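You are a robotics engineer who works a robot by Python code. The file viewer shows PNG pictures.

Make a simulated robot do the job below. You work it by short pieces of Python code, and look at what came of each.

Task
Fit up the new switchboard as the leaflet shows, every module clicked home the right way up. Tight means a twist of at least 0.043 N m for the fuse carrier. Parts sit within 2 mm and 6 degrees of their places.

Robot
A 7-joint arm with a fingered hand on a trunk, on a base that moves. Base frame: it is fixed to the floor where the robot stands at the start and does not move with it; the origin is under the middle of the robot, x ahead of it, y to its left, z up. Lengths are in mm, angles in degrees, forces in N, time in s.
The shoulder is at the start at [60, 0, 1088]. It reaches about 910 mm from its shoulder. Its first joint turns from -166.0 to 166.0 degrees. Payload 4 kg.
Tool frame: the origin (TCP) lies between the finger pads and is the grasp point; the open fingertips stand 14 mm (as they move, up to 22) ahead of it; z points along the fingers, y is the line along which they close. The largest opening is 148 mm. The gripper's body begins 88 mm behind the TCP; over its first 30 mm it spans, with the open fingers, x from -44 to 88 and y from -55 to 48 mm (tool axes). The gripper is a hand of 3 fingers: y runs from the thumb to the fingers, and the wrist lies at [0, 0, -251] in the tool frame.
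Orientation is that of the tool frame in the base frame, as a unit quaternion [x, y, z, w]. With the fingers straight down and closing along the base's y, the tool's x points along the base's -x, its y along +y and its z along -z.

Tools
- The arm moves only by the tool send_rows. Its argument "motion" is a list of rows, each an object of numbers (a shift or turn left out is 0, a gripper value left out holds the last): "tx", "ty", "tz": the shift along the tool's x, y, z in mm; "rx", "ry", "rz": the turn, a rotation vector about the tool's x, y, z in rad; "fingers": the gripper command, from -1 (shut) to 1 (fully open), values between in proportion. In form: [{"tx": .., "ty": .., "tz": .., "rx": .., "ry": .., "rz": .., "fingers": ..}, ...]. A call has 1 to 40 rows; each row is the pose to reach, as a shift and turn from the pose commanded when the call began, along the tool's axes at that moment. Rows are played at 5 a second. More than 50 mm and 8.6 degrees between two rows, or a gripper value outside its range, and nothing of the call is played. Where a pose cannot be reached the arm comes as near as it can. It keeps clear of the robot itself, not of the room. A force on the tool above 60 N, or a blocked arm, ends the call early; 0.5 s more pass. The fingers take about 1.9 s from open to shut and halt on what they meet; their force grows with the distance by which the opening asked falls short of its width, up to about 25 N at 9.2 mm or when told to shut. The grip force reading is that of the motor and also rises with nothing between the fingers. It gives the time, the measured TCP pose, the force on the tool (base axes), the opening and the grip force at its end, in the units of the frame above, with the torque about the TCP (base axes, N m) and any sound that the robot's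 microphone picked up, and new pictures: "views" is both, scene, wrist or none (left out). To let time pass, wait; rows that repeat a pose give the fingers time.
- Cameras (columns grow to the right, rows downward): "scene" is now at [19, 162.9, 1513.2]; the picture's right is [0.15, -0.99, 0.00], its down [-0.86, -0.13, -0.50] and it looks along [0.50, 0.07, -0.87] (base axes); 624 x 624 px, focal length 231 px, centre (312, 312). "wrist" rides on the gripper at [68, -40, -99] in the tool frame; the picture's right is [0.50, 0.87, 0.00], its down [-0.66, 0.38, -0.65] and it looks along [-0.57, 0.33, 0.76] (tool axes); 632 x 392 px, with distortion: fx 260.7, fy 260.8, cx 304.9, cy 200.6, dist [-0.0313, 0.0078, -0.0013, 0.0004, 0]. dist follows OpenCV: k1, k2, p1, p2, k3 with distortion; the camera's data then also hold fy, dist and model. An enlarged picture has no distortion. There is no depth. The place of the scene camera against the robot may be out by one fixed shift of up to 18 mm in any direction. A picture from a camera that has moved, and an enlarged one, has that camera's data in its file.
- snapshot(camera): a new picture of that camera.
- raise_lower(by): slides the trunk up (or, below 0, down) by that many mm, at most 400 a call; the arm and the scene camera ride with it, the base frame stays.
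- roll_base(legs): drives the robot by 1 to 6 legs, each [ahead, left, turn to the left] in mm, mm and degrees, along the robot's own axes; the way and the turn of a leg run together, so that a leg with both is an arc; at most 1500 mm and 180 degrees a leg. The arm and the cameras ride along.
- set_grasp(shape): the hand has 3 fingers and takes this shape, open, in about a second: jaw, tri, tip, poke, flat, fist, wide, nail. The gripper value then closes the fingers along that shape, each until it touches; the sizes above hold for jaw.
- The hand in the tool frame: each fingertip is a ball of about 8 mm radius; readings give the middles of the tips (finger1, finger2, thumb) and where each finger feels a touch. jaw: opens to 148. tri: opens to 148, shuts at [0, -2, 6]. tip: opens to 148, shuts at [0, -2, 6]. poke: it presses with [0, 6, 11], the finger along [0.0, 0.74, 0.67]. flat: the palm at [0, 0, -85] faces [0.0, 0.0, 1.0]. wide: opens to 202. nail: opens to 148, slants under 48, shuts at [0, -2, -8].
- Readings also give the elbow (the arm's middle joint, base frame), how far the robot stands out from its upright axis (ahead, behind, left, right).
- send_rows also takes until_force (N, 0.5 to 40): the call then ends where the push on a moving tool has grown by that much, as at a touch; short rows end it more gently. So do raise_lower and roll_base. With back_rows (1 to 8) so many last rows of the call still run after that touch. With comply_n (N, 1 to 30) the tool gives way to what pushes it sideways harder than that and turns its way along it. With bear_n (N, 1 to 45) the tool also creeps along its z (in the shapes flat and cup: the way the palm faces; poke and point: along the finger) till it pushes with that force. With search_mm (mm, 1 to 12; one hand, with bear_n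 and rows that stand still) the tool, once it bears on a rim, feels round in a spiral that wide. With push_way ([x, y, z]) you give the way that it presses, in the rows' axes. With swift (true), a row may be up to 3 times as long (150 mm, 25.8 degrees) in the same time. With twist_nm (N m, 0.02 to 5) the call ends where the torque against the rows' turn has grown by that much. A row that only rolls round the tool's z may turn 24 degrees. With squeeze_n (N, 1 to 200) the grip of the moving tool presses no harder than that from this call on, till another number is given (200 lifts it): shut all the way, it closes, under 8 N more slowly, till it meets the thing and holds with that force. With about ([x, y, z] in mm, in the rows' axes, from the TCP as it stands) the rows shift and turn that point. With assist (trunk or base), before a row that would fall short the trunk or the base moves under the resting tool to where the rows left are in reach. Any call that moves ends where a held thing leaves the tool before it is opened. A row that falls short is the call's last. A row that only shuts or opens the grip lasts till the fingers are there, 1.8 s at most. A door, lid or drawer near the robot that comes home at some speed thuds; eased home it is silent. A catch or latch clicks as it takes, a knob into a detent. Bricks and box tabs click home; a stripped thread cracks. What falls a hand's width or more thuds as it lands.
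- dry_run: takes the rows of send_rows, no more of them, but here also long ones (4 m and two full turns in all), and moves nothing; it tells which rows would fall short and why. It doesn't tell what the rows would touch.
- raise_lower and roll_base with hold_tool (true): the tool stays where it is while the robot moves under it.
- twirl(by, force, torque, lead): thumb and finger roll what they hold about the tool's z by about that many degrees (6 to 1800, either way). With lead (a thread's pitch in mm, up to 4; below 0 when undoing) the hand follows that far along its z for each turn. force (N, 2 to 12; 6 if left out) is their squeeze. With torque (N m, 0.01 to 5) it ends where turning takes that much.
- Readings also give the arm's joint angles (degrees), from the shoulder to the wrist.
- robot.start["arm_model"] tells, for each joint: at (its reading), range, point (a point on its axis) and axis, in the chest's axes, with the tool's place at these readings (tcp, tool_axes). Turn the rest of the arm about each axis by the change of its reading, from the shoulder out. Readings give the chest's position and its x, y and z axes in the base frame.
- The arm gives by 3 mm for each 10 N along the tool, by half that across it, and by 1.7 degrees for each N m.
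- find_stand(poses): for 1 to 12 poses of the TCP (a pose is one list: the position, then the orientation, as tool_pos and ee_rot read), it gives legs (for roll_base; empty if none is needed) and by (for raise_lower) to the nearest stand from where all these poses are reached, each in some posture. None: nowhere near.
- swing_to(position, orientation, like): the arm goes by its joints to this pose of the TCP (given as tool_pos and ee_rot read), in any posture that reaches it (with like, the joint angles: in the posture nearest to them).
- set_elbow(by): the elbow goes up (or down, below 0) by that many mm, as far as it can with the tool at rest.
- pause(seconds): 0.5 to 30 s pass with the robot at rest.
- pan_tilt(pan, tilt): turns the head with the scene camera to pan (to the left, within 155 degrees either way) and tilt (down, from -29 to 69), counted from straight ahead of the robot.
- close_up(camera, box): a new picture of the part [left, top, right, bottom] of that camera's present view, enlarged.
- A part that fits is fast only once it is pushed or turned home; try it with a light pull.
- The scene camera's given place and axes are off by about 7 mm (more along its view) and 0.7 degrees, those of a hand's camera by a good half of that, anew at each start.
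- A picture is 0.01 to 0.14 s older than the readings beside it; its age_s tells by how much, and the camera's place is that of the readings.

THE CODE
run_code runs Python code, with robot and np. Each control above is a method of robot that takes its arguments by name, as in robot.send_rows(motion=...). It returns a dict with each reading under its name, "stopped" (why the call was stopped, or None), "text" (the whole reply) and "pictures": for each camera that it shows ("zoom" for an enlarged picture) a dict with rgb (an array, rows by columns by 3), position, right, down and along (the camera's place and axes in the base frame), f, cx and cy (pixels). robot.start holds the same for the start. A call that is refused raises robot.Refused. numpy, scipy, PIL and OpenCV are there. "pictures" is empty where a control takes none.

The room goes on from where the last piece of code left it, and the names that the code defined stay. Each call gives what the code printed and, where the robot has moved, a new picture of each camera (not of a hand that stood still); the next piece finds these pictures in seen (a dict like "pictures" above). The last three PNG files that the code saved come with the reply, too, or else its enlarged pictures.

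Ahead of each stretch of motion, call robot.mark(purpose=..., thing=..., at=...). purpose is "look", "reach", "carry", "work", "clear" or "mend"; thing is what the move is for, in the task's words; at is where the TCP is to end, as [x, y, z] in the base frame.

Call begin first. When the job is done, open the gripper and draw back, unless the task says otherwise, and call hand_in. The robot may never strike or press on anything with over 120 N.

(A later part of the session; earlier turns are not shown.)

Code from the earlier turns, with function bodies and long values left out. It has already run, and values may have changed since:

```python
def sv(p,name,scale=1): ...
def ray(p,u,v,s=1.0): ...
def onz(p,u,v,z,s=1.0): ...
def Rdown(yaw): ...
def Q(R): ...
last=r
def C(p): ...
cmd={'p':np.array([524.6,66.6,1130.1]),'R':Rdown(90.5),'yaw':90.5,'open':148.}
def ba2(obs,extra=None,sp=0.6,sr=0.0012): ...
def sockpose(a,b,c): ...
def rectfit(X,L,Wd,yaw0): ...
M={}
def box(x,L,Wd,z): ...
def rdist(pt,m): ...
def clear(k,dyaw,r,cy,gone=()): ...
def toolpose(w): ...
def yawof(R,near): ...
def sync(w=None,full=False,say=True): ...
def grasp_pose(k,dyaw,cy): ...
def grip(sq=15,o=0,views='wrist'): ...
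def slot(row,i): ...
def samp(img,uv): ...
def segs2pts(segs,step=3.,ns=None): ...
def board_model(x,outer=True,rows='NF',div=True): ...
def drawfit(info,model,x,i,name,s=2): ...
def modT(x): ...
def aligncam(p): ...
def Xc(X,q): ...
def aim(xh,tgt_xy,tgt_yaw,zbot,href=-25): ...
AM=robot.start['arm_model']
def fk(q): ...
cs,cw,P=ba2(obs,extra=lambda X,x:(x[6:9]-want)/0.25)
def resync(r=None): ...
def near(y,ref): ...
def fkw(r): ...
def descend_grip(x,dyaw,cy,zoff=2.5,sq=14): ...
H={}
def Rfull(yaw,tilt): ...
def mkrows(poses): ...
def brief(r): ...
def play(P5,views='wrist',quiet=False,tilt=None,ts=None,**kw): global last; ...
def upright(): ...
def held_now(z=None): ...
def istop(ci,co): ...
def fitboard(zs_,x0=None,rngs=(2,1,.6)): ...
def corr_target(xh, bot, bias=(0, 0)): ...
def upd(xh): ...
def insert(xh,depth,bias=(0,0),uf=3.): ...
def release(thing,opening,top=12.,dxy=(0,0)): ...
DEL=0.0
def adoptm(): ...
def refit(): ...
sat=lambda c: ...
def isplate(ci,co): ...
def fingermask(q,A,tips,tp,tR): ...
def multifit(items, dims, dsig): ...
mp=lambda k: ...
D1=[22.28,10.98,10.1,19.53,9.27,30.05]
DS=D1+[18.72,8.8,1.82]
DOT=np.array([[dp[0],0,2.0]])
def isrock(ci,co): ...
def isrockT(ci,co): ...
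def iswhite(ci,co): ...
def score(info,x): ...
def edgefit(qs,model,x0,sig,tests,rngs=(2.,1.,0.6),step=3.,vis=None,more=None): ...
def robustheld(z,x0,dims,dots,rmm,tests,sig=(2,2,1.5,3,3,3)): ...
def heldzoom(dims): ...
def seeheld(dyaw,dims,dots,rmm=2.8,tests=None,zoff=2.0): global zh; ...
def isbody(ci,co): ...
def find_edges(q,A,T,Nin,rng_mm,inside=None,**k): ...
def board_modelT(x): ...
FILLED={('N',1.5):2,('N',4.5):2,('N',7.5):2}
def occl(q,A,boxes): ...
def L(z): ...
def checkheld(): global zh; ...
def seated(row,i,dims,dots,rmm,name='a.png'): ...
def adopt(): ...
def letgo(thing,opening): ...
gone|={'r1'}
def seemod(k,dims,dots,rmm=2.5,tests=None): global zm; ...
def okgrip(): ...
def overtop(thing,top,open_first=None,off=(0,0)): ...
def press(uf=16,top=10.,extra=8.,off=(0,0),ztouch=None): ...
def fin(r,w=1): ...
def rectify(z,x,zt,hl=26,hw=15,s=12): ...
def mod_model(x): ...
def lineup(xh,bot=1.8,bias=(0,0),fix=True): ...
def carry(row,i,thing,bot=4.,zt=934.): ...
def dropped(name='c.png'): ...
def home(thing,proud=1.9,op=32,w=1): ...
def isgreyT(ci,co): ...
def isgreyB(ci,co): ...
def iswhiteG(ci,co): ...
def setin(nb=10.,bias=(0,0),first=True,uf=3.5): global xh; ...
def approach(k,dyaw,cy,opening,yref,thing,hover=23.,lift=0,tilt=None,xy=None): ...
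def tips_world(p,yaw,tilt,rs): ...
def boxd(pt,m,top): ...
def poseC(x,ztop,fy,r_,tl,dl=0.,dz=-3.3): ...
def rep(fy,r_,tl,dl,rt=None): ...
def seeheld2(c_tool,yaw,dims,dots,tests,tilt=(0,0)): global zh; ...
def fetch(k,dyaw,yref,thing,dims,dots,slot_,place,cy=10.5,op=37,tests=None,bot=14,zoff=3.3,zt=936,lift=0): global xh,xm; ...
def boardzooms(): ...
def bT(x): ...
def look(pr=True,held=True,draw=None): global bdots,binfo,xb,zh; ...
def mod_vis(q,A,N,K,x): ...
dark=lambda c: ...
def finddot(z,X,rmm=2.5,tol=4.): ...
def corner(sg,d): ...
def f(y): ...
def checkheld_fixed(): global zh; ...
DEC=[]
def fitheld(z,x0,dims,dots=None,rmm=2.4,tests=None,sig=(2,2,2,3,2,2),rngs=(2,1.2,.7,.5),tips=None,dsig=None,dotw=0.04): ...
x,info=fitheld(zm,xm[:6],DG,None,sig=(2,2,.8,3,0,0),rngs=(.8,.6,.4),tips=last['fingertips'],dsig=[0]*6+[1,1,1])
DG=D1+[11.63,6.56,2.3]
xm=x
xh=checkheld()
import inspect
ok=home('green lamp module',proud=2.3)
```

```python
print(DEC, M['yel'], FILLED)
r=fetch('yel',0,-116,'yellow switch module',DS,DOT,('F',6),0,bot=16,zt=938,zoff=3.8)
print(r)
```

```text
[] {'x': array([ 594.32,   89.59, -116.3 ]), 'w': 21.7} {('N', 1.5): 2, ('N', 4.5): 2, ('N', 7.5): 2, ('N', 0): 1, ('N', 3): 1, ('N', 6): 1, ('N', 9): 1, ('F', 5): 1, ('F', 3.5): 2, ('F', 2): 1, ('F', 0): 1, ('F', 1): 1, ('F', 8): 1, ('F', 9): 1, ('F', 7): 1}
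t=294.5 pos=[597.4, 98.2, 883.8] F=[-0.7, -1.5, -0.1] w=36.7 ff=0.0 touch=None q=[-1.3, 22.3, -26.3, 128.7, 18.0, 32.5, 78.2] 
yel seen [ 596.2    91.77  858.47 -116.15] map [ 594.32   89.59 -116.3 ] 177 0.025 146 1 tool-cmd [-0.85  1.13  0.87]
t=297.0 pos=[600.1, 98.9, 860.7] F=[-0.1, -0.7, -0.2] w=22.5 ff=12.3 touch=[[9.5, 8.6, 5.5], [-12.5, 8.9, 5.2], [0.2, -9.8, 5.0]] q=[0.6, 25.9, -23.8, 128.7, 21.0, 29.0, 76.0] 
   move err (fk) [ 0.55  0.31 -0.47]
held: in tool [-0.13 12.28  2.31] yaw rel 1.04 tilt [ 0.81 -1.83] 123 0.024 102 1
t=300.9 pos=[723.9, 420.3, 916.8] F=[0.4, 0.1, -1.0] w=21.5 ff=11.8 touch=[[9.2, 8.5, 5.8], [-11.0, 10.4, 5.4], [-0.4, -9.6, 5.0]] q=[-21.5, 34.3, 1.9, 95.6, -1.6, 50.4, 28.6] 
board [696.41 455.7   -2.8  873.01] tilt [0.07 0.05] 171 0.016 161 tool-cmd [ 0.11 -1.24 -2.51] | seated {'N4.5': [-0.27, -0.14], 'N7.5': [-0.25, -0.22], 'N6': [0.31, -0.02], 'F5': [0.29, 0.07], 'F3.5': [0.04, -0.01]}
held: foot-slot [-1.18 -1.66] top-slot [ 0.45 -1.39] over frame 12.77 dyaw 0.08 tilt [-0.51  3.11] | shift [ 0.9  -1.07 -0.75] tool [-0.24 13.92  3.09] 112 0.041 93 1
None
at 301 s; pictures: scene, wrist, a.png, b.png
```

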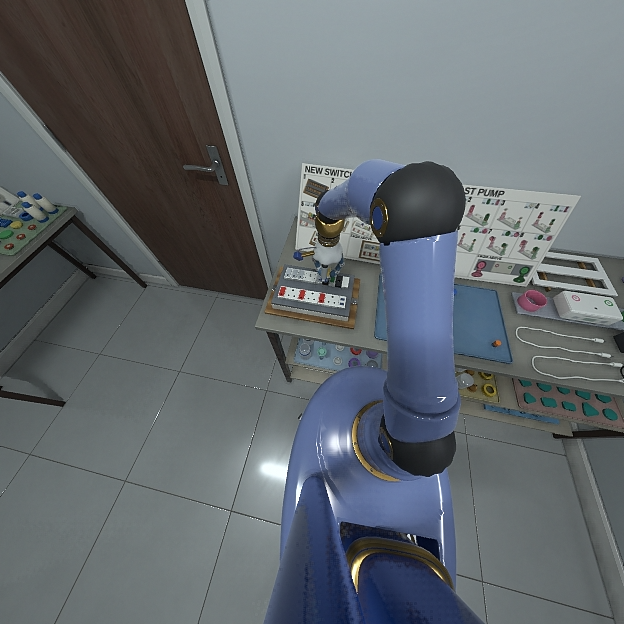

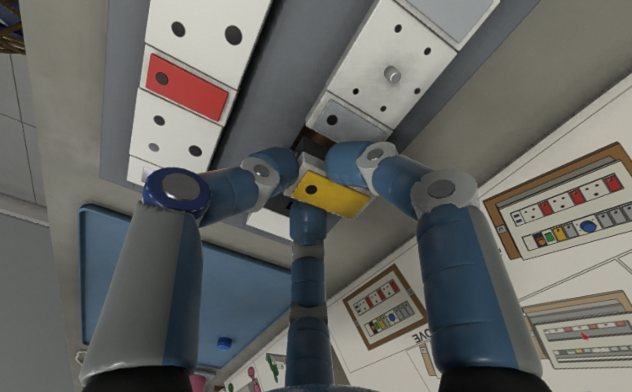

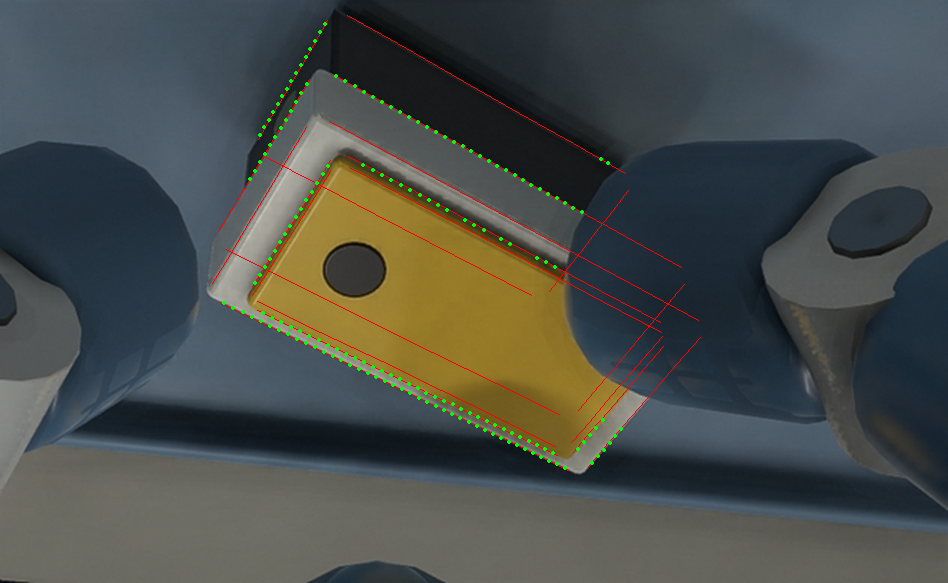

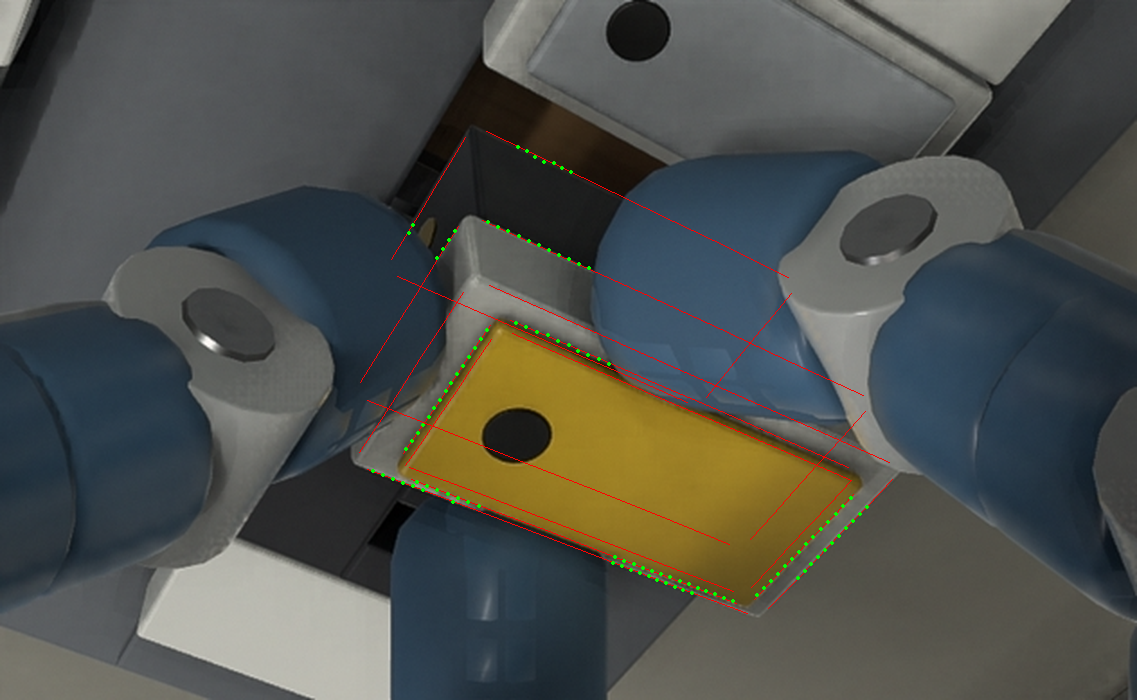

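```python
r=setin(nb=12.0,uf=4)
print(r)
```

```text
t=302.3 pos=[721.7, 422.0, 905.7] F=[-0.1, 0.1, 0.2] w=21.3 ff=11.8 touch=[[10.0, 9.2, 6.0], [-12.2, 10.6, 5.6], [0.0, -8.9, 5.3]] q=[-22.6, 33.4, 1.4, 99.7, -2.4, 44.1, 30.0] 
board [697.13 455.72  -2.87 872.39] tilt [0.02 0.03] 147 0.016 137 tool-cmd [-1.41  0.47  0.58] | seated {'N4.5': [-0.31, -0.18], 'N7.5': [-0.33, -0.32], 'N6': [0.24, -0.14], 'F3.5': [0.03, -0.05]}
held: foot-slot [-1.04  0.76] top-slot [-1.35  0.57] over frame 2.46 dyaw -0.26 tilt [ 0.35 -0.59] | shift [0.35 0.07 0.08] tool [-0.32 14.    3.02] 100 0.035 83 1
t=303.6 pos=[723.7, 421.3, 899.0] F=[-0.8, 0.4, 0.7] w=21.5 ff=12.2 touch=[[10.2, 9.2, 6.1], [-12.2, 10.0, 5.1], [0.5, -8.8, 5.6]] q=[-22.3, 34.2, 1.4, 99.7, -2.4, 43.1, 29.7] 
board [696.86 457.25  -2.84 871.33] tilt [0.12 0.01] 129 0.013 124 tool-cmd [ 0.59 -0.4   0.86] | seated {'N4.5': [-0.25, -0.09], 'N7.5': [-0.31, -0.23], 'N6': [0.29, -0.06], 'F3.5': [0.08, -0.04]}
held: foot-slot [ 0.46 -0.01] top-slot [ 0.3  -0.62] over frame -4.70 dyaw -0.12 tilt [ 1.15 -0.3 ] | shift [-0.2   0.43  0.04] tool [-0.31 13.99  2.98] 98 0.03 83 1
{'stopped': None, 'text': "t: 303.6\ntool_pos: [723.7, 421.3, 899.0]\nee_rot: [0.731, 0.681, 0.021, 0.017]\ncontact_force: [-0.8, 0.4, 0.7]\nmoment: [0.04, 0.03, -0.01]\ngrip_width: 21.5\nfinger_force: 12.2\nshape: jaw\nfingertips: [[14.7, 8.8, 5.7], [-16.4, 9.2, 5.5], [0.4, -14.4, 4.1]]\ntouch: [[10.2, 9.2, 6.1], [-12.2, 10.0, 5.1], [0.5, -8.8, 5.6]]\njoint angles: [-22.3, 34.2, 1.4, 99.7, -2.4, 43.1, 29.7]\nelbow: [472.7, 313.2, 1347.0]\njoints allow a turn about the tool's z of: [190.0, -240.0]\ntrunk travel left (down, up): [-525.0, 65.0]\nrobot x, y, heading: [215.9, 223.4, 0.5]\nstands out: [557.0, 292.0, 338.0, 271.0]\nchest position: [213.4, 224.7, 1090.1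]\nchest axes: [[1.0, 0.0094, 0.0], [-0.0094, 1.0, -0.0002], [0.0, 0.0002, 1.0]]\nhead pan, tilt: [8.6, 59.9]", 't': 303.6, 'tool_pos': [723.7, 421.3, 899.0], 'ee_rot': [0.731, 0.681, 0.021, 0.017], 'contact_force': [-0.8, 0.4, 0.7], 'moment': [0.04, 0.03, -0.01], 'grip_width': 21.5, 'finger_force': 12.2, 'shape': 'jaw', 'fingertips': [[14.7, 8.8, 5.7], [-16.4, 9.2, 5.5], [0.4, -14.4, 4.1]], 'touch': [[10.2, 9.2, 6.1], [-12.2, 10.0, 5.1], [0.5, -8.8, 5.6]], 'joint angles': [-22.3, 34.2, 1.4, 99.7, -2.4, 43.1, 29.7], 'elbow': [472.7, 313.2, 1347.0], "joints allow a turn about the tool's z of": [190.0, -240.0], 'trunk travel left (down, up)': [-525.0, 65.0], 'robot x, y, heading': [215.9, 223.4, 0.5], 'stands out': [557.0, 292.0, 338.0, 271.0], 'chest position': [213.4, 224.7, 1090.1], 'chest axes': [[1.0, 0.0094, 0.0], [-0.0094, 1.0, -0.0002], [0.0, 0.0002, 1.0]], 'head pan, tilt': [8.6, 59.9], 'pictures': {'wrist': {'position': array([683.9, 492.9, 996.2]), 'right': array([0.9 , 0.44, 0.05]), 'down': array([ 0.3 , -0.68,  0.67]), 'along': array([ 0.33, -0.58, -0.74]), 'f': 260.7, 'cx': 304.9, 'cy': 200.6, 'fy': 260.8, 'dist': array([-0.03,  0.01, -0.  ,  0.  ,  0.  ]), 'model': 'radial', 'age_s': 0.043, 'rgb': array([[[124, 123, 111],
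        [125, 124, 112],
        [125, 123, 112],
        ...,
        [113, 111,  99],
        [113, 110,  99],
        [113, 111,  99]],

       [[125, 124, 113],
        [126, 124, 114],
        [125, 123, 113],
        ...,
        [113, 111, 100],
        [113, 110,  99],
        [114, 111, 100]],

       [[124, 122, 113],
        [125, 123, 113],
        [125, 123, 113],
        ...,
        [113, 111, 100],
        [114, 112, 100],
        [113, 110, 100]],

       ...,

       [[ 98, 100,  99],
        [ 98, 100,  99],
        [ 98, 100,  99],
        ...,
        [176, 172, 162],
        [176, 173, 162],
        [176, 172, 162]],

       [[ 98, 100,  98],
        [ 98, 100,  99],
        [ 98, 101, 100],
        ...,
        [177, 173, 163],
        [177, 174, 162],
        [177, 174, 163]],

       [[ 97, 100,  97],
        [ 98, 102,  99],
        [ 96,  99,  97],
        ...,
        [178, 175, 163],
        [177, 174, 162],
        [176, 173, 161]]], shape=(392, 632, 3), dtype=uint8)}}}
at 304 s; pictures: scene, wrist, b.png
```

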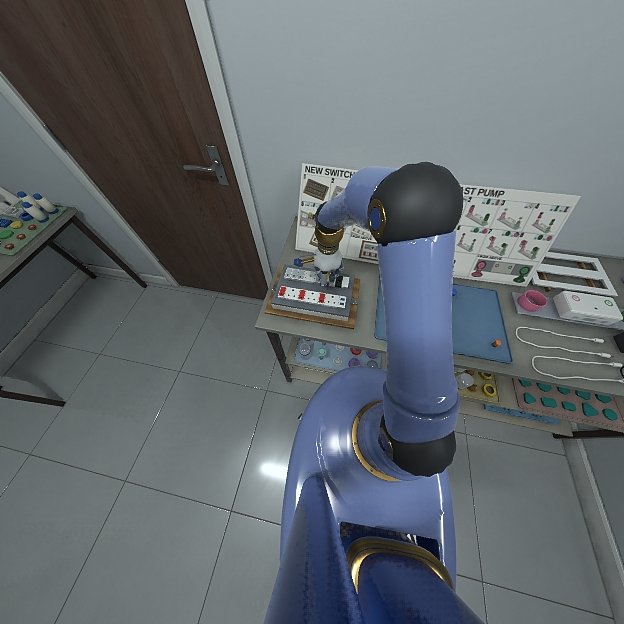

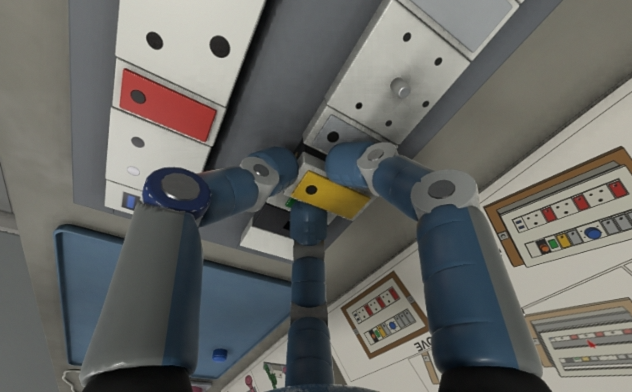

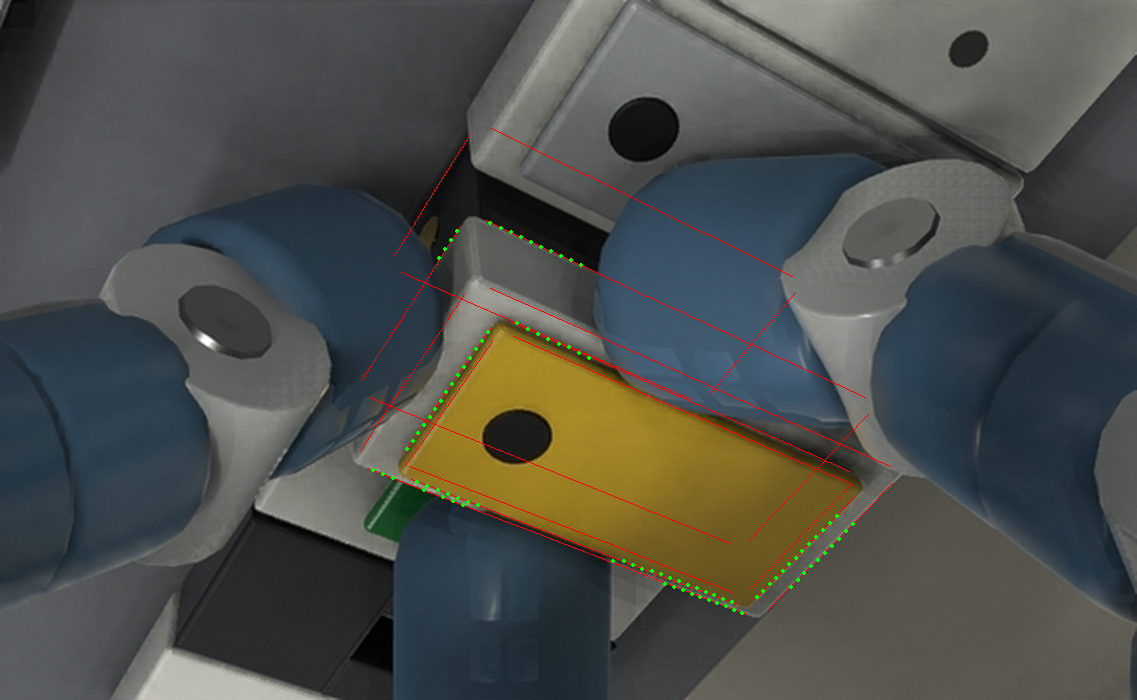

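```python
ok=home('yellow switch module')
print(ok,cmd['p'],cmd['yaw'],cmd['open'])
```

```text
t=304.9 pos=[723.8, 421.4, 898.8] F=[-0.5, 0.3, -0.3] w=30.6 ff=0.1 touch=None q=[-22.4, 34.3, 1.3, 99.7, -2.4, 43.2, 29.8] 
let go: off [ 0.32 -0.39 25.34] dyaw -0.12 tilt [ 1.2  -0.11] 178 158
t=307.3 pos=[737.7, 420.8, 916.5] F=[0.4, 0.4, 0.6] w=0.0 ff=12.5 touch=None q=[-21.0, 35.8, 1.9, 93.0, -1.7, 51.2, 27.7] 
t=309.8 pos=[737.2, 421.0, 897.6] F=[-0.1, -1.0, 3.9] w=0.0 ff=11.8 touch=None q=[-21.1, 37.8, 1.8, 93.3, -1.8, 48.7, 27.8] ['heard: snap', "stopped in row 9: the force on the tool changed by as much as was asked; the commanded pose now lies on the row's line, as far along as the tool got"]
board [696.01 455.41  -2.86 871.5 ] tilt [0.13 0.28] 102 0.014 94 tool-cmd [0.56 1.18 0.09] | seated {'N4.5': [-0.04, 0.01], 'N7.5': [-0.09, 0.08], 'N6': [0.56, 0.22], 'F3.5': [0.02, -0.03]}
tool over frame 25.66 SNAP
True [737.61 421.68 897.47] -3.7447300837627324 0.0
at 310 s; pictures: scene, wrist, c.png, a.png
```

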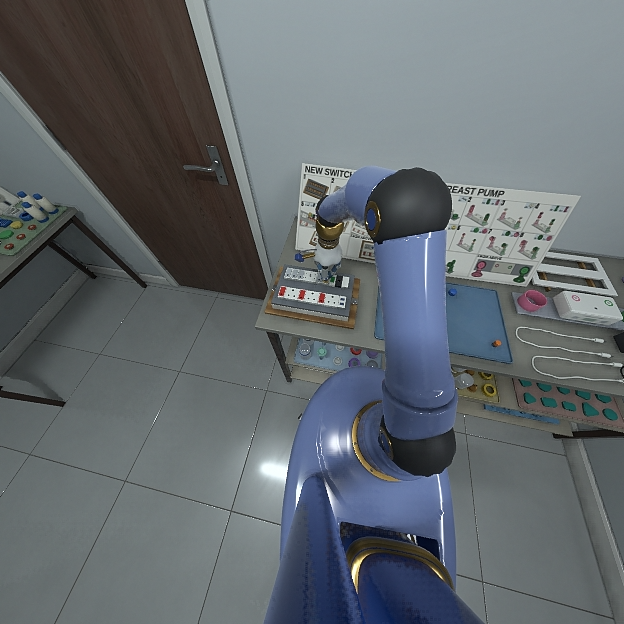

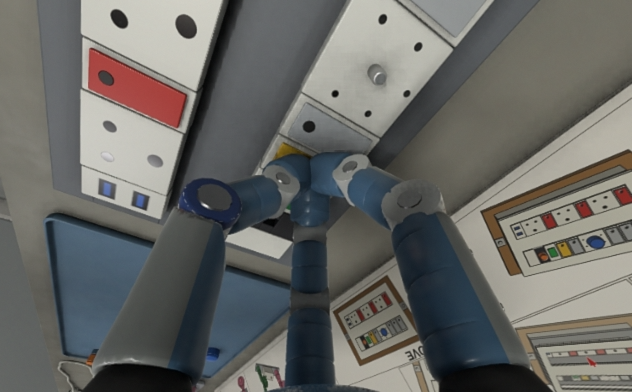

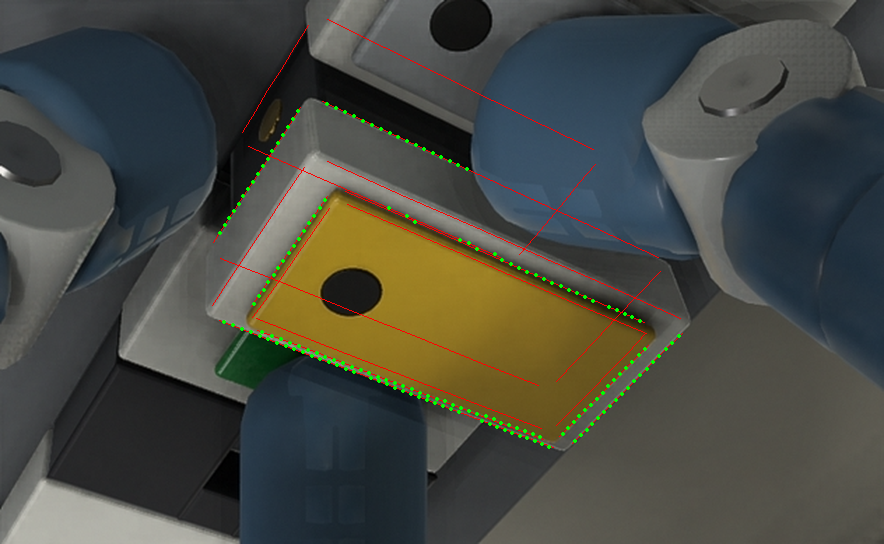

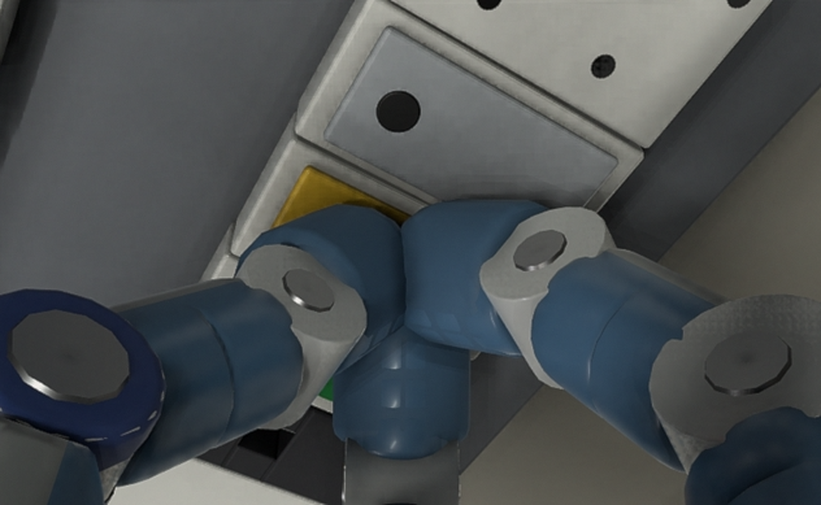

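```python
z=robot.close_up(camera='scene',box=[510,230,624,344])
pc0=z['pictures']['zoom']
from PIL import Image
Image.fromarray(pc0['rgb']).save('a.png'); print(pc0['rgb'].shape)
z=robot.close_up(camera='wrist',box=[460,130,632,392])
Image.fromarray(z['pictures']['zoom']['rgb']).rotate(180).save('b.png')
z=robot.close_up(camera='wrist',box=[320,250,460,392])
Image.fromarray(z['pictures']['zoom']['rgb']).rotate(180).save('c.png')
import os; print(sorted(os.listdir('.')))
```

```text
sv (p, name, scale=1)
zoom (box, name, cam='scene', scale=1)
ray (p, u, v, s=1.0)
onz (p, u, v, z, s=1.0)
tri (*rays)
proj (p, X)
Rdown (yaw)
Q (R)
rot180 (name)
Rq (r)
us (u, s)
dot (p, uv, rad=10)
add (n, p, cam, uv, s=1, d=0)
corr (p, c)
ba (obs, verbose=True)
C (p)
fo (o)
mkrows (poses)
path (wps, vmax=45.0, wmax=8.2, blend=35.0, acc=16.0, vend=6.0)
campose (w)
brief (r)
go (wps, views='wrist', pk={}, **kw)
dry (wps, **pk)
zat (X, half=53, cur=None, cam='wrist')
finddot (z, X, rmm=2.5, tol=4.0)
sweep (names, half=100)
intool (z)
sphere_outline (q, c, r)
overlay (z, lines, name, s=2, pts=None)
intoolc (z, c)
ba2 (obs, extra=None, sp=0.6, sr=0.0012)
sockpose (a, b, c)
rectfit (X, L, Wd, yaw0)
L (z)
box (x, L, Wd, z)
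rdist (pt, m)
clear (k, dyaw, r, cy, gone=())
toolpose (w)
yawof (R, near)
sync (w=None, full=False, say=True)
grasp_pose (k, dyaw, cy)
grip (sq=15, o=0, views='wrist')
slot (row, i)
samp (img, uv)
find_edges (q, A, T, Nin, rng_mm, inside=None, **k)
segs2pts (segs, step=3.0, ns=None)
edgefit (qs, model, x0, sig, tests, rngs=(2.0, 1.0, 0.6), step=3.0, vis=None, more=None)
board_model (x, outer=True, rows='NF', div=True)
istop (ci, co)
drawfit (info, model, x, i, name, s=2)
modT (x)
mod_model (x)
mod_vis (q, A, N, K, x)
iswhite (ci, co)
isplate (ci, co)
isbody (ci, co)
aligncam (p)
Xc (X, q)
fingermask (q, A, tips, tp, tR)
fitheld (z, x0, dims, dots=None, rmm=2.4, tests=None, sig=(2, 2, 2, 3, 2, 2), rngs=(2, 1.2, 0.7, 0.5), tips=None, dsig=None, dotw=0.04)
fitboard (zs_, x0=None, rngs=(2, 1, 0.6))
aim (xh, tgt_xy, tgt_yaw, zbot, href=-25)
boardzooms ()
look (pr=True, held=True, draw=None)
fk (q)
resync (r=None)
near (y, ref)
approach (k, dyaw, cy, opening, yref, thing, hover=23.0, lift=0, tilt=None, xy=None)
seemod (k, dims, dots, rmm=2.5, tests=None)
fkw (r)
descend_grip (x, dyaw, cy, zoff=2.5, sq=14)
seeheld (dyaw, dims, dots, rmm=2.8, tests=None, zoff=2.0)
Rfull (yaw, tilt)
upright ()
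held_now (z=None)
carry (row, i, thing, bot=4.0, zt=934.0)
checkheld ()
adopt ()
corr_target (xh, bot, bias=(0, 0))
upd (xh)
insert (xh, depth, bias=(0, 0), uf=3.0)
release (thing, opening, top=12.0, dxy=(0, 0))
press (uf=16, top=10.0, extra=8.0, off=(0, 0), ztouch=None)
adoptm ()
refit ()
lineup (xh, bot=1.8, bias=(0, 0), fix=True)
_mm (x)
_mv (q, A, N, K, x)
sat (c)
isrock (ci, co)
multifit (items, dims, dsig)
mp (k)
_fe (q, A, T, Nin, rng_mm, inside=None, outside=None, gmin=2.5, off_mm=0.6)
isrockT (ci, co)
score (info, x)
_ef (qs, model, x0, sig, tests, rngs=(2.0, 1.0, 0.6), step=3.0, vis=None, more=None)
robustheld (z, x0, dims, dots, rmm, tests, sig=(2, 2, 1.5, 3, 3, 3))
heldzoom (dims)
seated (row, i, dims, dots, rmm, name='a.png')
board_modelT (x)
occl (q, A, boxes)
_hz (dims)
letgo (thing, opening)
dropped (name='c.png')
overtop (thing, top, open_first=None, off=(0, 0))
okgrip ()
fetch (k, dyaw, yref, thing, dims, dots, slot_, place, cy=10.5, op=37, tests=None, bot=14, zoff=3.3, zt=936, lift=0)
setin (nb=10.0, bias=(0, 0), first=True, uf=3.5)
home (thing, proud=1.9, op=32, w=1)
fin (r, w=1)
rectify (z, x, zt, hl=26, hw=15, s=12)
_mm2 (x)
_mv2 (q, A, N, K, x)
_carry (row, i, thing, bot=4.0, zt=934.0)
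isgreyT (ci, co)
isgreyB (ci, co)
iswhiteG (ci, co)
tips_world (p, yaw, tilt, rs)
boxd (pt, m, top)
poseC (x, ztop, fy, r_, tl, dl=0.0, dz=-3.3)
rep (fy, r_, tl, dl, rt=None)
seeheld2 (c_tool, yaw, dims, dots, tests, tilt=(0, 0))
bT (x)
_mv3 (q, A, N, K, x)
dark (c)
_fd (z, X, rmm=2.5, tol=4.0)
corner (sg, d)
_rh (z, x0, dims, dots, rmm, tests, sig=(2, 2, 1.5, 3, 3, 3))
checkheld_fixed ()
(624, 624, 3)
['.link', '.mark', '.new', '.shown', 'a.png', 'b.png', 'board.png', 'c.png', 'leaf.png', 'mat.png', 'now.json', 'pics', 'printed.txt']
at 310 s; pictures: a.png, b.png, c.png
```

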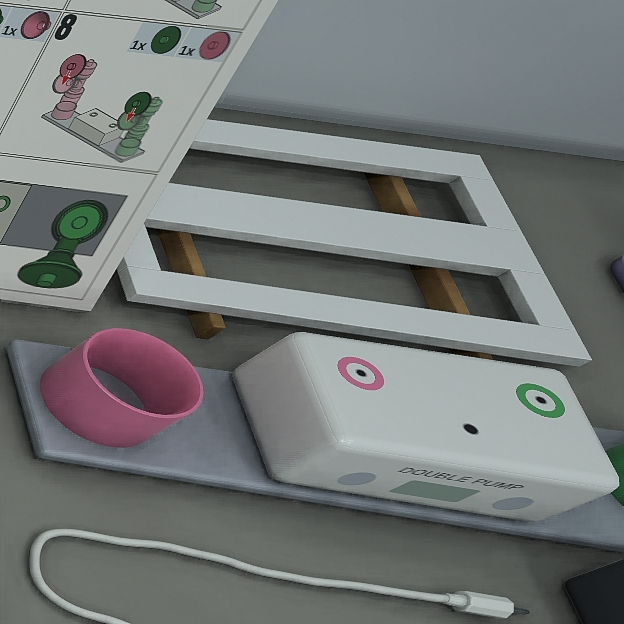

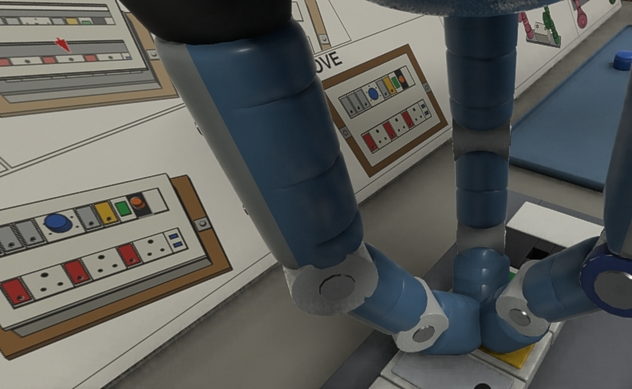

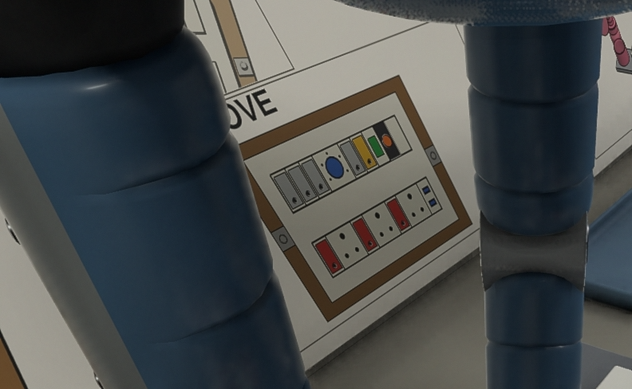

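```python
Image.open('leaf.png').save('a.png')
print(os.listdir('pics')[:10],len(os.listdir('pics')))
```

```text
['669_zoom.json', '011_zoom.png', '220_scene.json', '106_zoom.png', '001_scene.png', '122_zoom.png', '366_zoom.png', '624_zoom.json', '458_zoom.json', '786_zoom.png'] 2240
at 310 s; pictures: a.png
```

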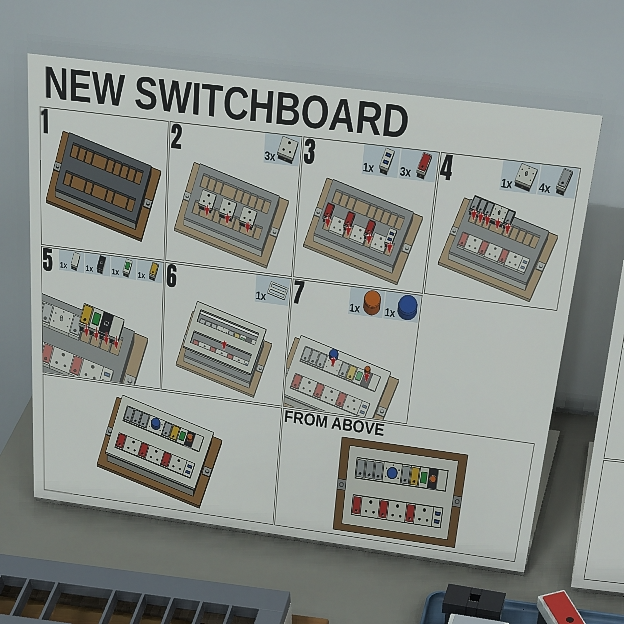

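```python
pcA=robot.close_up(camera='scene',box=[525,240,624,339])['pictures']['zoom']
im=Image.fromarray(pcA['rgb']).crop((0,40,624,400)).resize((1560,900),Image.LANCZOS); im.save('a.png')
print({k:v for k,v in pcA.items() if k!='rgb'})
print(DEL,cs,cw)
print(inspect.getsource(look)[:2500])
```

```text
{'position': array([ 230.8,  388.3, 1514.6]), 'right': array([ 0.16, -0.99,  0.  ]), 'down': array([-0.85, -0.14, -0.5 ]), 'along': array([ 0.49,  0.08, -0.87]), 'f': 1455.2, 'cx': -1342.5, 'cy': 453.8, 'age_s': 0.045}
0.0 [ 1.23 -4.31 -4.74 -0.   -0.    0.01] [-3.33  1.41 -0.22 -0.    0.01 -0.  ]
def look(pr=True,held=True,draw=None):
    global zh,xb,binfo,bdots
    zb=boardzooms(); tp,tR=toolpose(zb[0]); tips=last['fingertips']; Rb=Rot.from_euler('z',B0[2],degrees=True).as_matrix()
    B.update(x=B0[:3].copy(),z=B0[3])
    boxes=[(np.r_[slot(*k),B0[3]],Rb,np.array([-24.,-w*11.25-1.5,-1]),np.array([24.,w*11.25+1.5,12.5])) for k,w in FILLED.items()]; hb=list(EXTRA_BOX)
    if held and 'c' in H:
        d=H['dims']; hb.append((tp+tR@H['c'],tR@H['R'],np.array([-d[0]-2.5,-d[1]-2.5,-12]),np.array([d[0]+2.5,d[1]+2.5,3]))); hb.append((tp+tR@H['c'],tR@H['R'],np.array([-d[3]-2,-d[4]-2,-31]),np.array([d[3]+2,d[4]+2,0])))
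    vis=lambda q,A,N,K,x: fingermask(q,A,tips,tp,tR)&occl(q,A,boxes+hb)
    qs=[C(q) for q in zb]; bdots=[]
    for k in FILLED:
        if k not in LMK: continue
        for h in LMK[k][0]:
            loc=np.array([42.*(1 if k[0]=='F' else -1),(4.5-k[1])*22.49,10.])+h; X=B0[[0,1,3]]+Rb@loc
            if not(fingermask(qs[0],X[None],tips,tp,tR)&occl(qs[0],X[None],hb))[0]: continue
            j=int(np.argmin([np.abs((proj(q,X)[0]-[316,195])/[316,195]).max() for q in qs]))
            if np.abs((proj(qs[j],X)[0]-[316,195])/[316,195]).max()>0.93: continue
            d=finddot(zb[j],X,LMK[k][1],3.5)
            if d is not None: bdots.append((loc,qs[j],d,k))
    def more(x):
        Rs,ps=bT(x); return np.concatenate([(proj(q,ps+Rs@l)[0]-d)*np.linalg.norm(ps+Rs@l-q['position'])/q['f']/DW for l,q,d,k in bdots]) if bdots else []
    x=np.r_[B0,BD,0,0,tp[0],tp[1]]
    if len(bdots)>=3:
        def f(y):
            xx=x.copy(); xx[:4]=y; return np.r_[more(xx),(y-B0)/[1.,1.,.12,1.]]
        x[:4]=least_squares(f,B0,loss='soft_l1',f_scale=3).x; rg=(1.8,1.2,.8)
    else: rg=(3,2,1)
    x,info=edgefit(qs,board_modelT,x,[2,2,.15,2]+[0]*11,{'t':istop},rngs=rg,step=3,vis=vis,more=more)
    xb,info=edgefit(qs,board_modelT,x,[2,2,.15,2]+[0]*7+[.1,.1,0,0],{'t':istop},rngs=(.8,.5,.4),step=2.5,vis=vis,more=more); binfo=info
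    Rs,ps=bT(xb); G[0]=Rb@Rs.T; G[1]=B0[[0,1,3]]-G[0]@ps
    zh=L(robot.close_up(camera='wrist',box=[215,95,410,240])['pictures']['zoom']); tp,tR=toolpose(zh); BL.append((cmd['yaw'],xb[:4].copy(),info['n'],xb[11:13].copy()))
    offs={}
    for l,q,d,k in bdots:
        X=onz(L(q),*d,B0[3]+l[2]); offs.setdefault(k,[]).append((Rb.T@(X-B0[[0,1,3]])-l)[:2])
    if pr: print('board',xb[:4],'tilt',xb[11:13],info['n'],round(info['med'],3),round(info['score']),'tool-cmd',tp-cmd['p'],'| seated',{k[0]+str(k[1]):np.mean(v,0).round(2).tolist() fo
at 310 s; pictures: a.png
```

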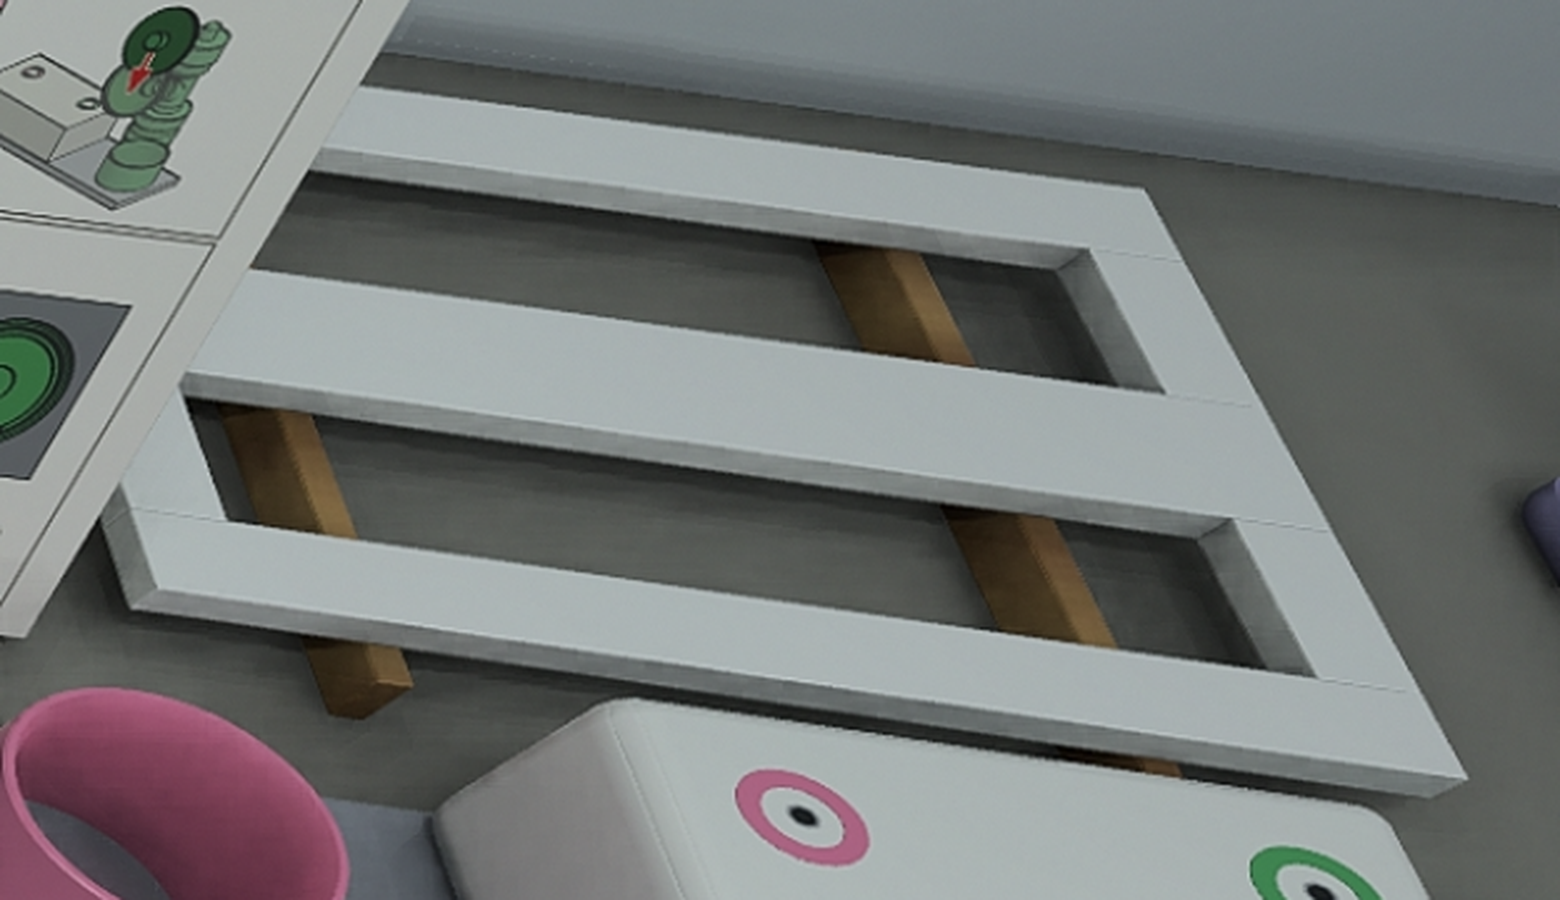

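```python
q=C(pcA)
def uvA(u,v): return ((u+0.5)/2.5-0.5,(v+0.5)/2.5-0.5+40)
def hgt(q,ub,ut,zb):
    Xb=onz(q,*ub,zb); o,d=ray(q,*ut); t=((Xb-o)[:2]@d[:2])/(d[:2]@d[:2]); return Xb,(o+t*d)
print('slat',hgt(q,uvA(331,713),uvA(378,679),823))
print('slat w',onz(q,*uvA(362,718),823))
for zb in (838,843):
    print('cover',hgt(q,uvA(133,608),uvA(159,590),zb),hgt(q,uvA(1431,796),uvA(1467,778),zb))
pts=dict(FL=(159,590),FR=(1467,778),BR=(1145,188),w1=(227,519),w2=(1314,677),w3=(1234,518),w4=(187,372),w5=(1166,393),w6=(1090,249))
for zt in (845,850,855):
    P_={k:onz(q,*uvA(*v),zt)[:2] for k,v in pts.items()}
    v=P_['FL']-P_['FR']; Lc=np.linalg.norm(v); v/=Lc; u=np.array([v[1],-v[0]])
    print(zt,'L',Lc,'yaw',np.degrees(np.arctan2(u[1],u[0])),{k:np.round([(p-P_['FR'])@u,(p-P_['FR'])@v],1).tolist() for k,p in P_.items()},P_['FR'],P_['FL'])
sc=robot.snapshot(camera='scene')['pictures']['scene']
z=robot.close_up(camera='scene',box=[440,170,624,420])['pictures']['zoom']; sv(z,'a.png',1.6); pcB=z
print(z['rgb'].shape)
```

```text
slat (array([ 841.73, -375.64,  823.  ]), array([ 842.11, -375.33,  835.86]))
slat w [ 841.28 -382.17  823.  ]
cover (array([ 853.22, -324.63,  838.  ]), array([ 853.09, -324.75,  845.03])) (array([ 840.65, -591.48,  838.  ]), array([ 840.7 , -591.45,  845.07]))
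cover (array([ 848.67, -319.42,  843.  ]), array([ 848.55, -319.53,  849.98])) (array([ 836.2 , -584.31,  843.  ]), array([ 836.24, -584.29,  850.02]))
845 L 267.06182447667277 yaw -2.653541239284723 {'FL': [0.0, 267.1], 'FR': [0.0, 0.0], 'BR': [177.4, -0.7], 'w1': [24.9, 246.2], 'w2': [23.7, 21.2], 'w3': [69.7, 20.1], 'w4': [70.3, 243.2], 'w5': [107.5, 20.3], 'w6': [153.2, 20.1]} [ 840.76 -591.56] [ 853.12 -324.78]
850 L 265.0861222664728 yaw -2.653541239284731 {'FL': [0.0, 265.1], 'FR': [0.0, 0.0], 'BR': [176.0, -0.7], 'w1': [24.7, 244.4], 'w2': [23.5, 21.1], 'w3': [69.2, 19.9], 'w4': [69.7, 241.4], 'w5': [106.7, 20.2], 'w6': [152.1, 19.9]} [ 836.26 -584.32] [ 848.53 -319.51]
855 L 263.1104200562731 yaw -2.6535412392847118 {'FL': [0.0, 263.1], 'FR': [0.0, 0.0], 'BR': [174.7, -0.7], 'w1': [24.5, 242.6], 'w2': [23.3, 20.9], 'w3': [68.7, 19.8], 'w4': [69.2, 239.6], 'w5': [105.9, 20.0], 'w6': [150.9, 19.8]} [ 831.76 -577.07] [ 843.94 -314.25]
(624, 624, 3)
at 310 s; pictures: a.png
```

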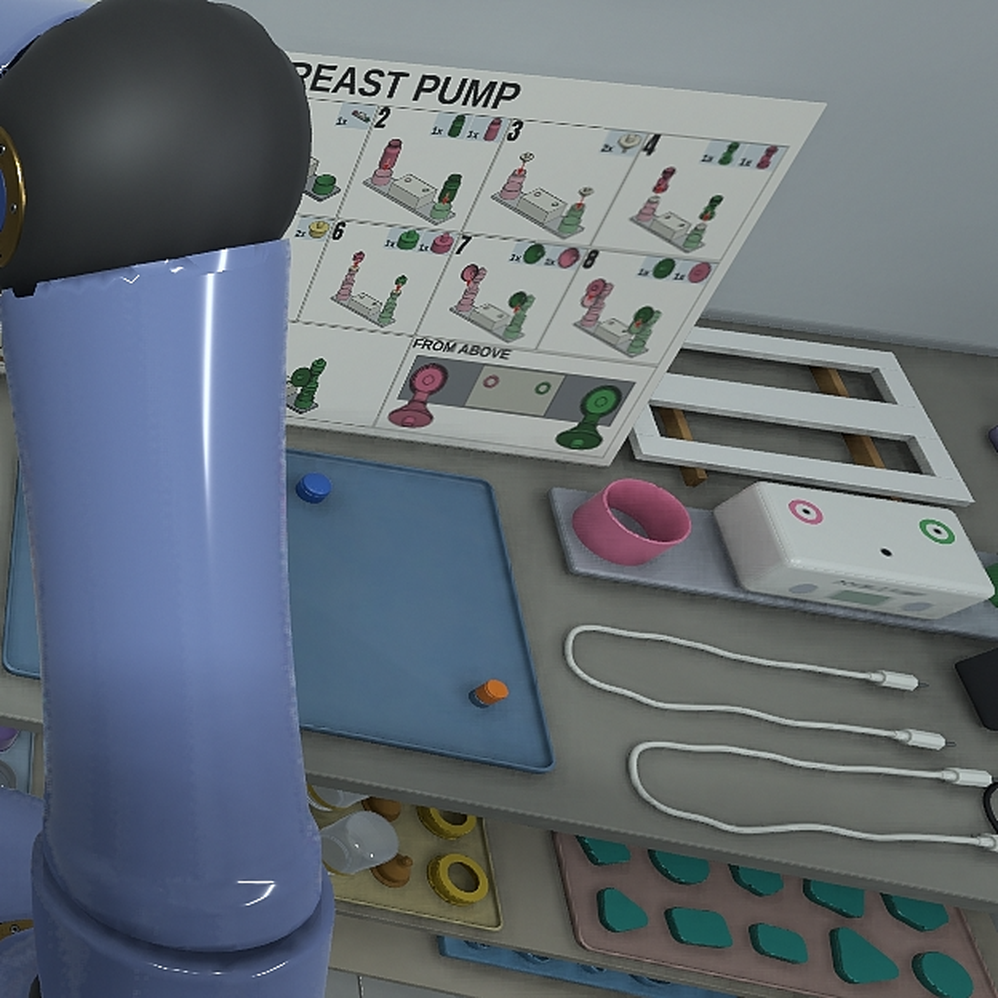

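```python
for k,v in AM.items(): print(k,v)
Pn=np.array(AM['point'],float)
print(np.linalg.norm(np.diff(Pn,axis=0),axis=1))
print(robot.start['text'])
q=C(pcB)
def uvB(u,v): return ((u+0.5)/1.6-0.5,(v+0.5)/1.6-0.5)
print('box front-left',hgt(q,uvB(742,588),uvB(797,568),828))
print('box back-left',hgt(q,uvB(715,508),uvB(758,482),828))
for zt in (870,880,890): print(zt,onz(C(pcA),*uvA(640,700),zt),onz(C(pcA),*uvA(1365,803),zt))
print('leaf foot',onz(q,*uvB(611,465),823),onz(q,*uvB(290,430),823))
for z_ in (1070,1088,1100): print('leaf top',onz(q,*uvB(826,103),z_),onz(q,*uvB(290,52),z_))
print('table edge',onz(q,*uvB(310,775),823),onz(q,*uvB(997,872),823))
print('back edge',onz(C(pcA),*uvA(400,55),823),onz(C(pcA),*uvA(1555,207),823))
for x in (900,910,920,930,940):
    for yw in (-3,):
        r=robot.find_stand(poses=[[x,-462,848,*Q(Rdown(yw))]]); print(x,yw,r['text'])
```

```text
at [11.97, -11.11, -17.92, 114.89, -3.51, 75.73, -118.71]
range [[-164.0, 164.0], [-84.0, 118.0], [-147.0, 147.0], [2.0, 147.0], [-164.0, 164.0], [-115.0, 115.0], [-172.0, 172.0]]
point [[60.0, 0.0, -161.7], [60.0, 0.0, 0.2], [41.0, 4.0, 99.3], [27.6, -4.7, 337.2], [122.3, -59.1, 347.0], [309.3, -161.5, 292.7], [309.3, -161.5, 222.7]]
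axis [[0.0, 0.0, -1.0], [0.2073, 0.9783, 0.0], [-0.1886, 0.0399, 0.9813], [0.4927, 0.8682, 0.0593], [0.85, -0.4655, -0.2466], [0.4803, 0.8771, 0.0], [-0.0001, 0.0, -1.0]]
slides [False, False, False, False, False, False, False]
tcp [309.2, -161.5, 42.1]
tool_axes [[-1.0, 0.0, 0.0001], [0.0, 1.0, 0.0], [-0.0001, 0.0, -1.0]]
[161.9  100.98 238.44 109.65 220.01  70.  ]
t: 0.0
tool_pos: [309.3, -161.9, 1129.5]
ee_rot: [0.0, 1.0, 0.0, 0.0]
contact_force: [-1.0, -0.4, -0.2]
moment: [-0.01, -0.02, -0.01]
grip_width: 148.3
finger_force: 0.0
shape: jaw
fingertips: [[70.6, 40.8, 6.0], [-70.5, 41.2, 6.0], [0.0, -81.8, 5.7]]
joint angles: [12.0, -11.1, -17.9, 114.9, -3.5, 75.7, -118.7]
elbow: [26.6, -3.5, 1425.9]
trunk travel left (down, up): [-523.0, 67.0]
robot x, y, heading: [0.3, 0.3, 0.0]
stands out: [392.0, 285.0, 338.0, 261.0]
chest position: [-0.1, 0.6, 1088.0]
chest axes: [[1.0, 0.0, 0.0], [0.0, 1.0, 0.0], [0.0, 0.0, 1.0]]
head pan, tilt: [8.6, 59.9]
box front-left (array([ 731.91, -379.64,  828.  ]), array([ 727.27, -382.62,  870.72]))
box back-left (array([ 815.25, -386.34,  828.  ]), array([ 814.9 , -386.6 ,  868.54]))
870 [ 814.1  -390.82  870.  ] [ 808.16 -531.07  870.  ]
880 [ 805.17 -378.87  880.  ] [ 799.32 -516.96  880.  ]
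890 [ 796.23 -366.91  890.  ] [ 790.47 -502.85  890.  ]
leaf foot [ 856.14 -314.69  823.  ] [854.8  -27.86 823.  ]
leaf top [1030.32 -337.9  1070.  ] [1041.78   66.4  1070.  ]
leaf top [ 998.46 -308.95 1088.  ] [1009.46   79.21 1088.  ]
leaf top [ 977.22 -289.64 1100.  ] [ 987.92   87.75 1100.  ]
table edge [511.19   1.72 823.  ] [ 511.76 -479.14  823.  ]
back edge [1065.16 -464.49  823.  ] [1051.5  -730.55  823.  ]
900 -3 legs: [[0.0, -600.0, 0.0]]
by: 0.0
910 -3 legs: [[0.0, -675.0, 0.0]]
by: 0.0
920 -3 legs: None
by: None
930 -3 legs: None
by: None
940 -3 legs: None
by: None
at 310 s; pictures: scene, wrist
```

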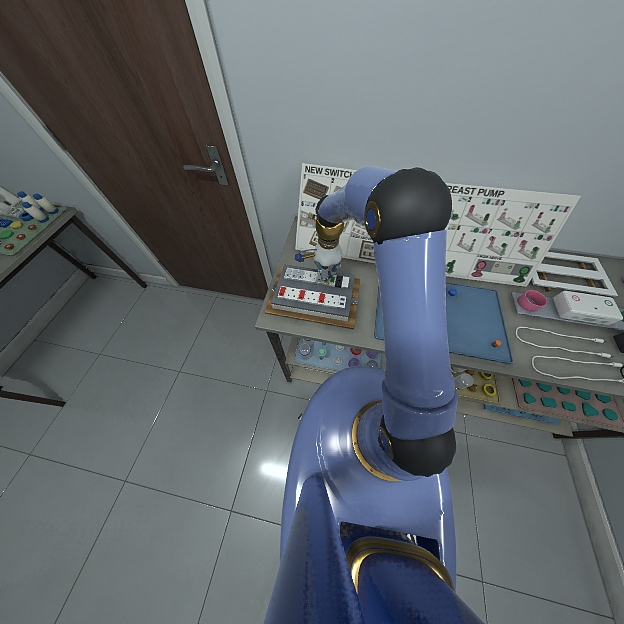

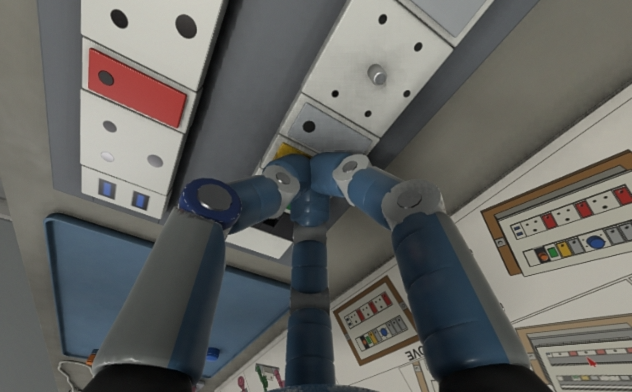

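```python
pE=robot.close_up(camera='scene',box=[450,330,624,504])['pictures']['zoom']; sv(pE,'a.png',1.6)
pF=robot.close_up(camera='scene',box=[240,290,414,464])['pictures']['zoom']; sv(pF,'b.png',1.6)
s0=robot.start['pictures']['scene']; sv(s0,'c.png',1.6)
```

```text
at 310 s; pictures: a.png, b.png, c.png
```

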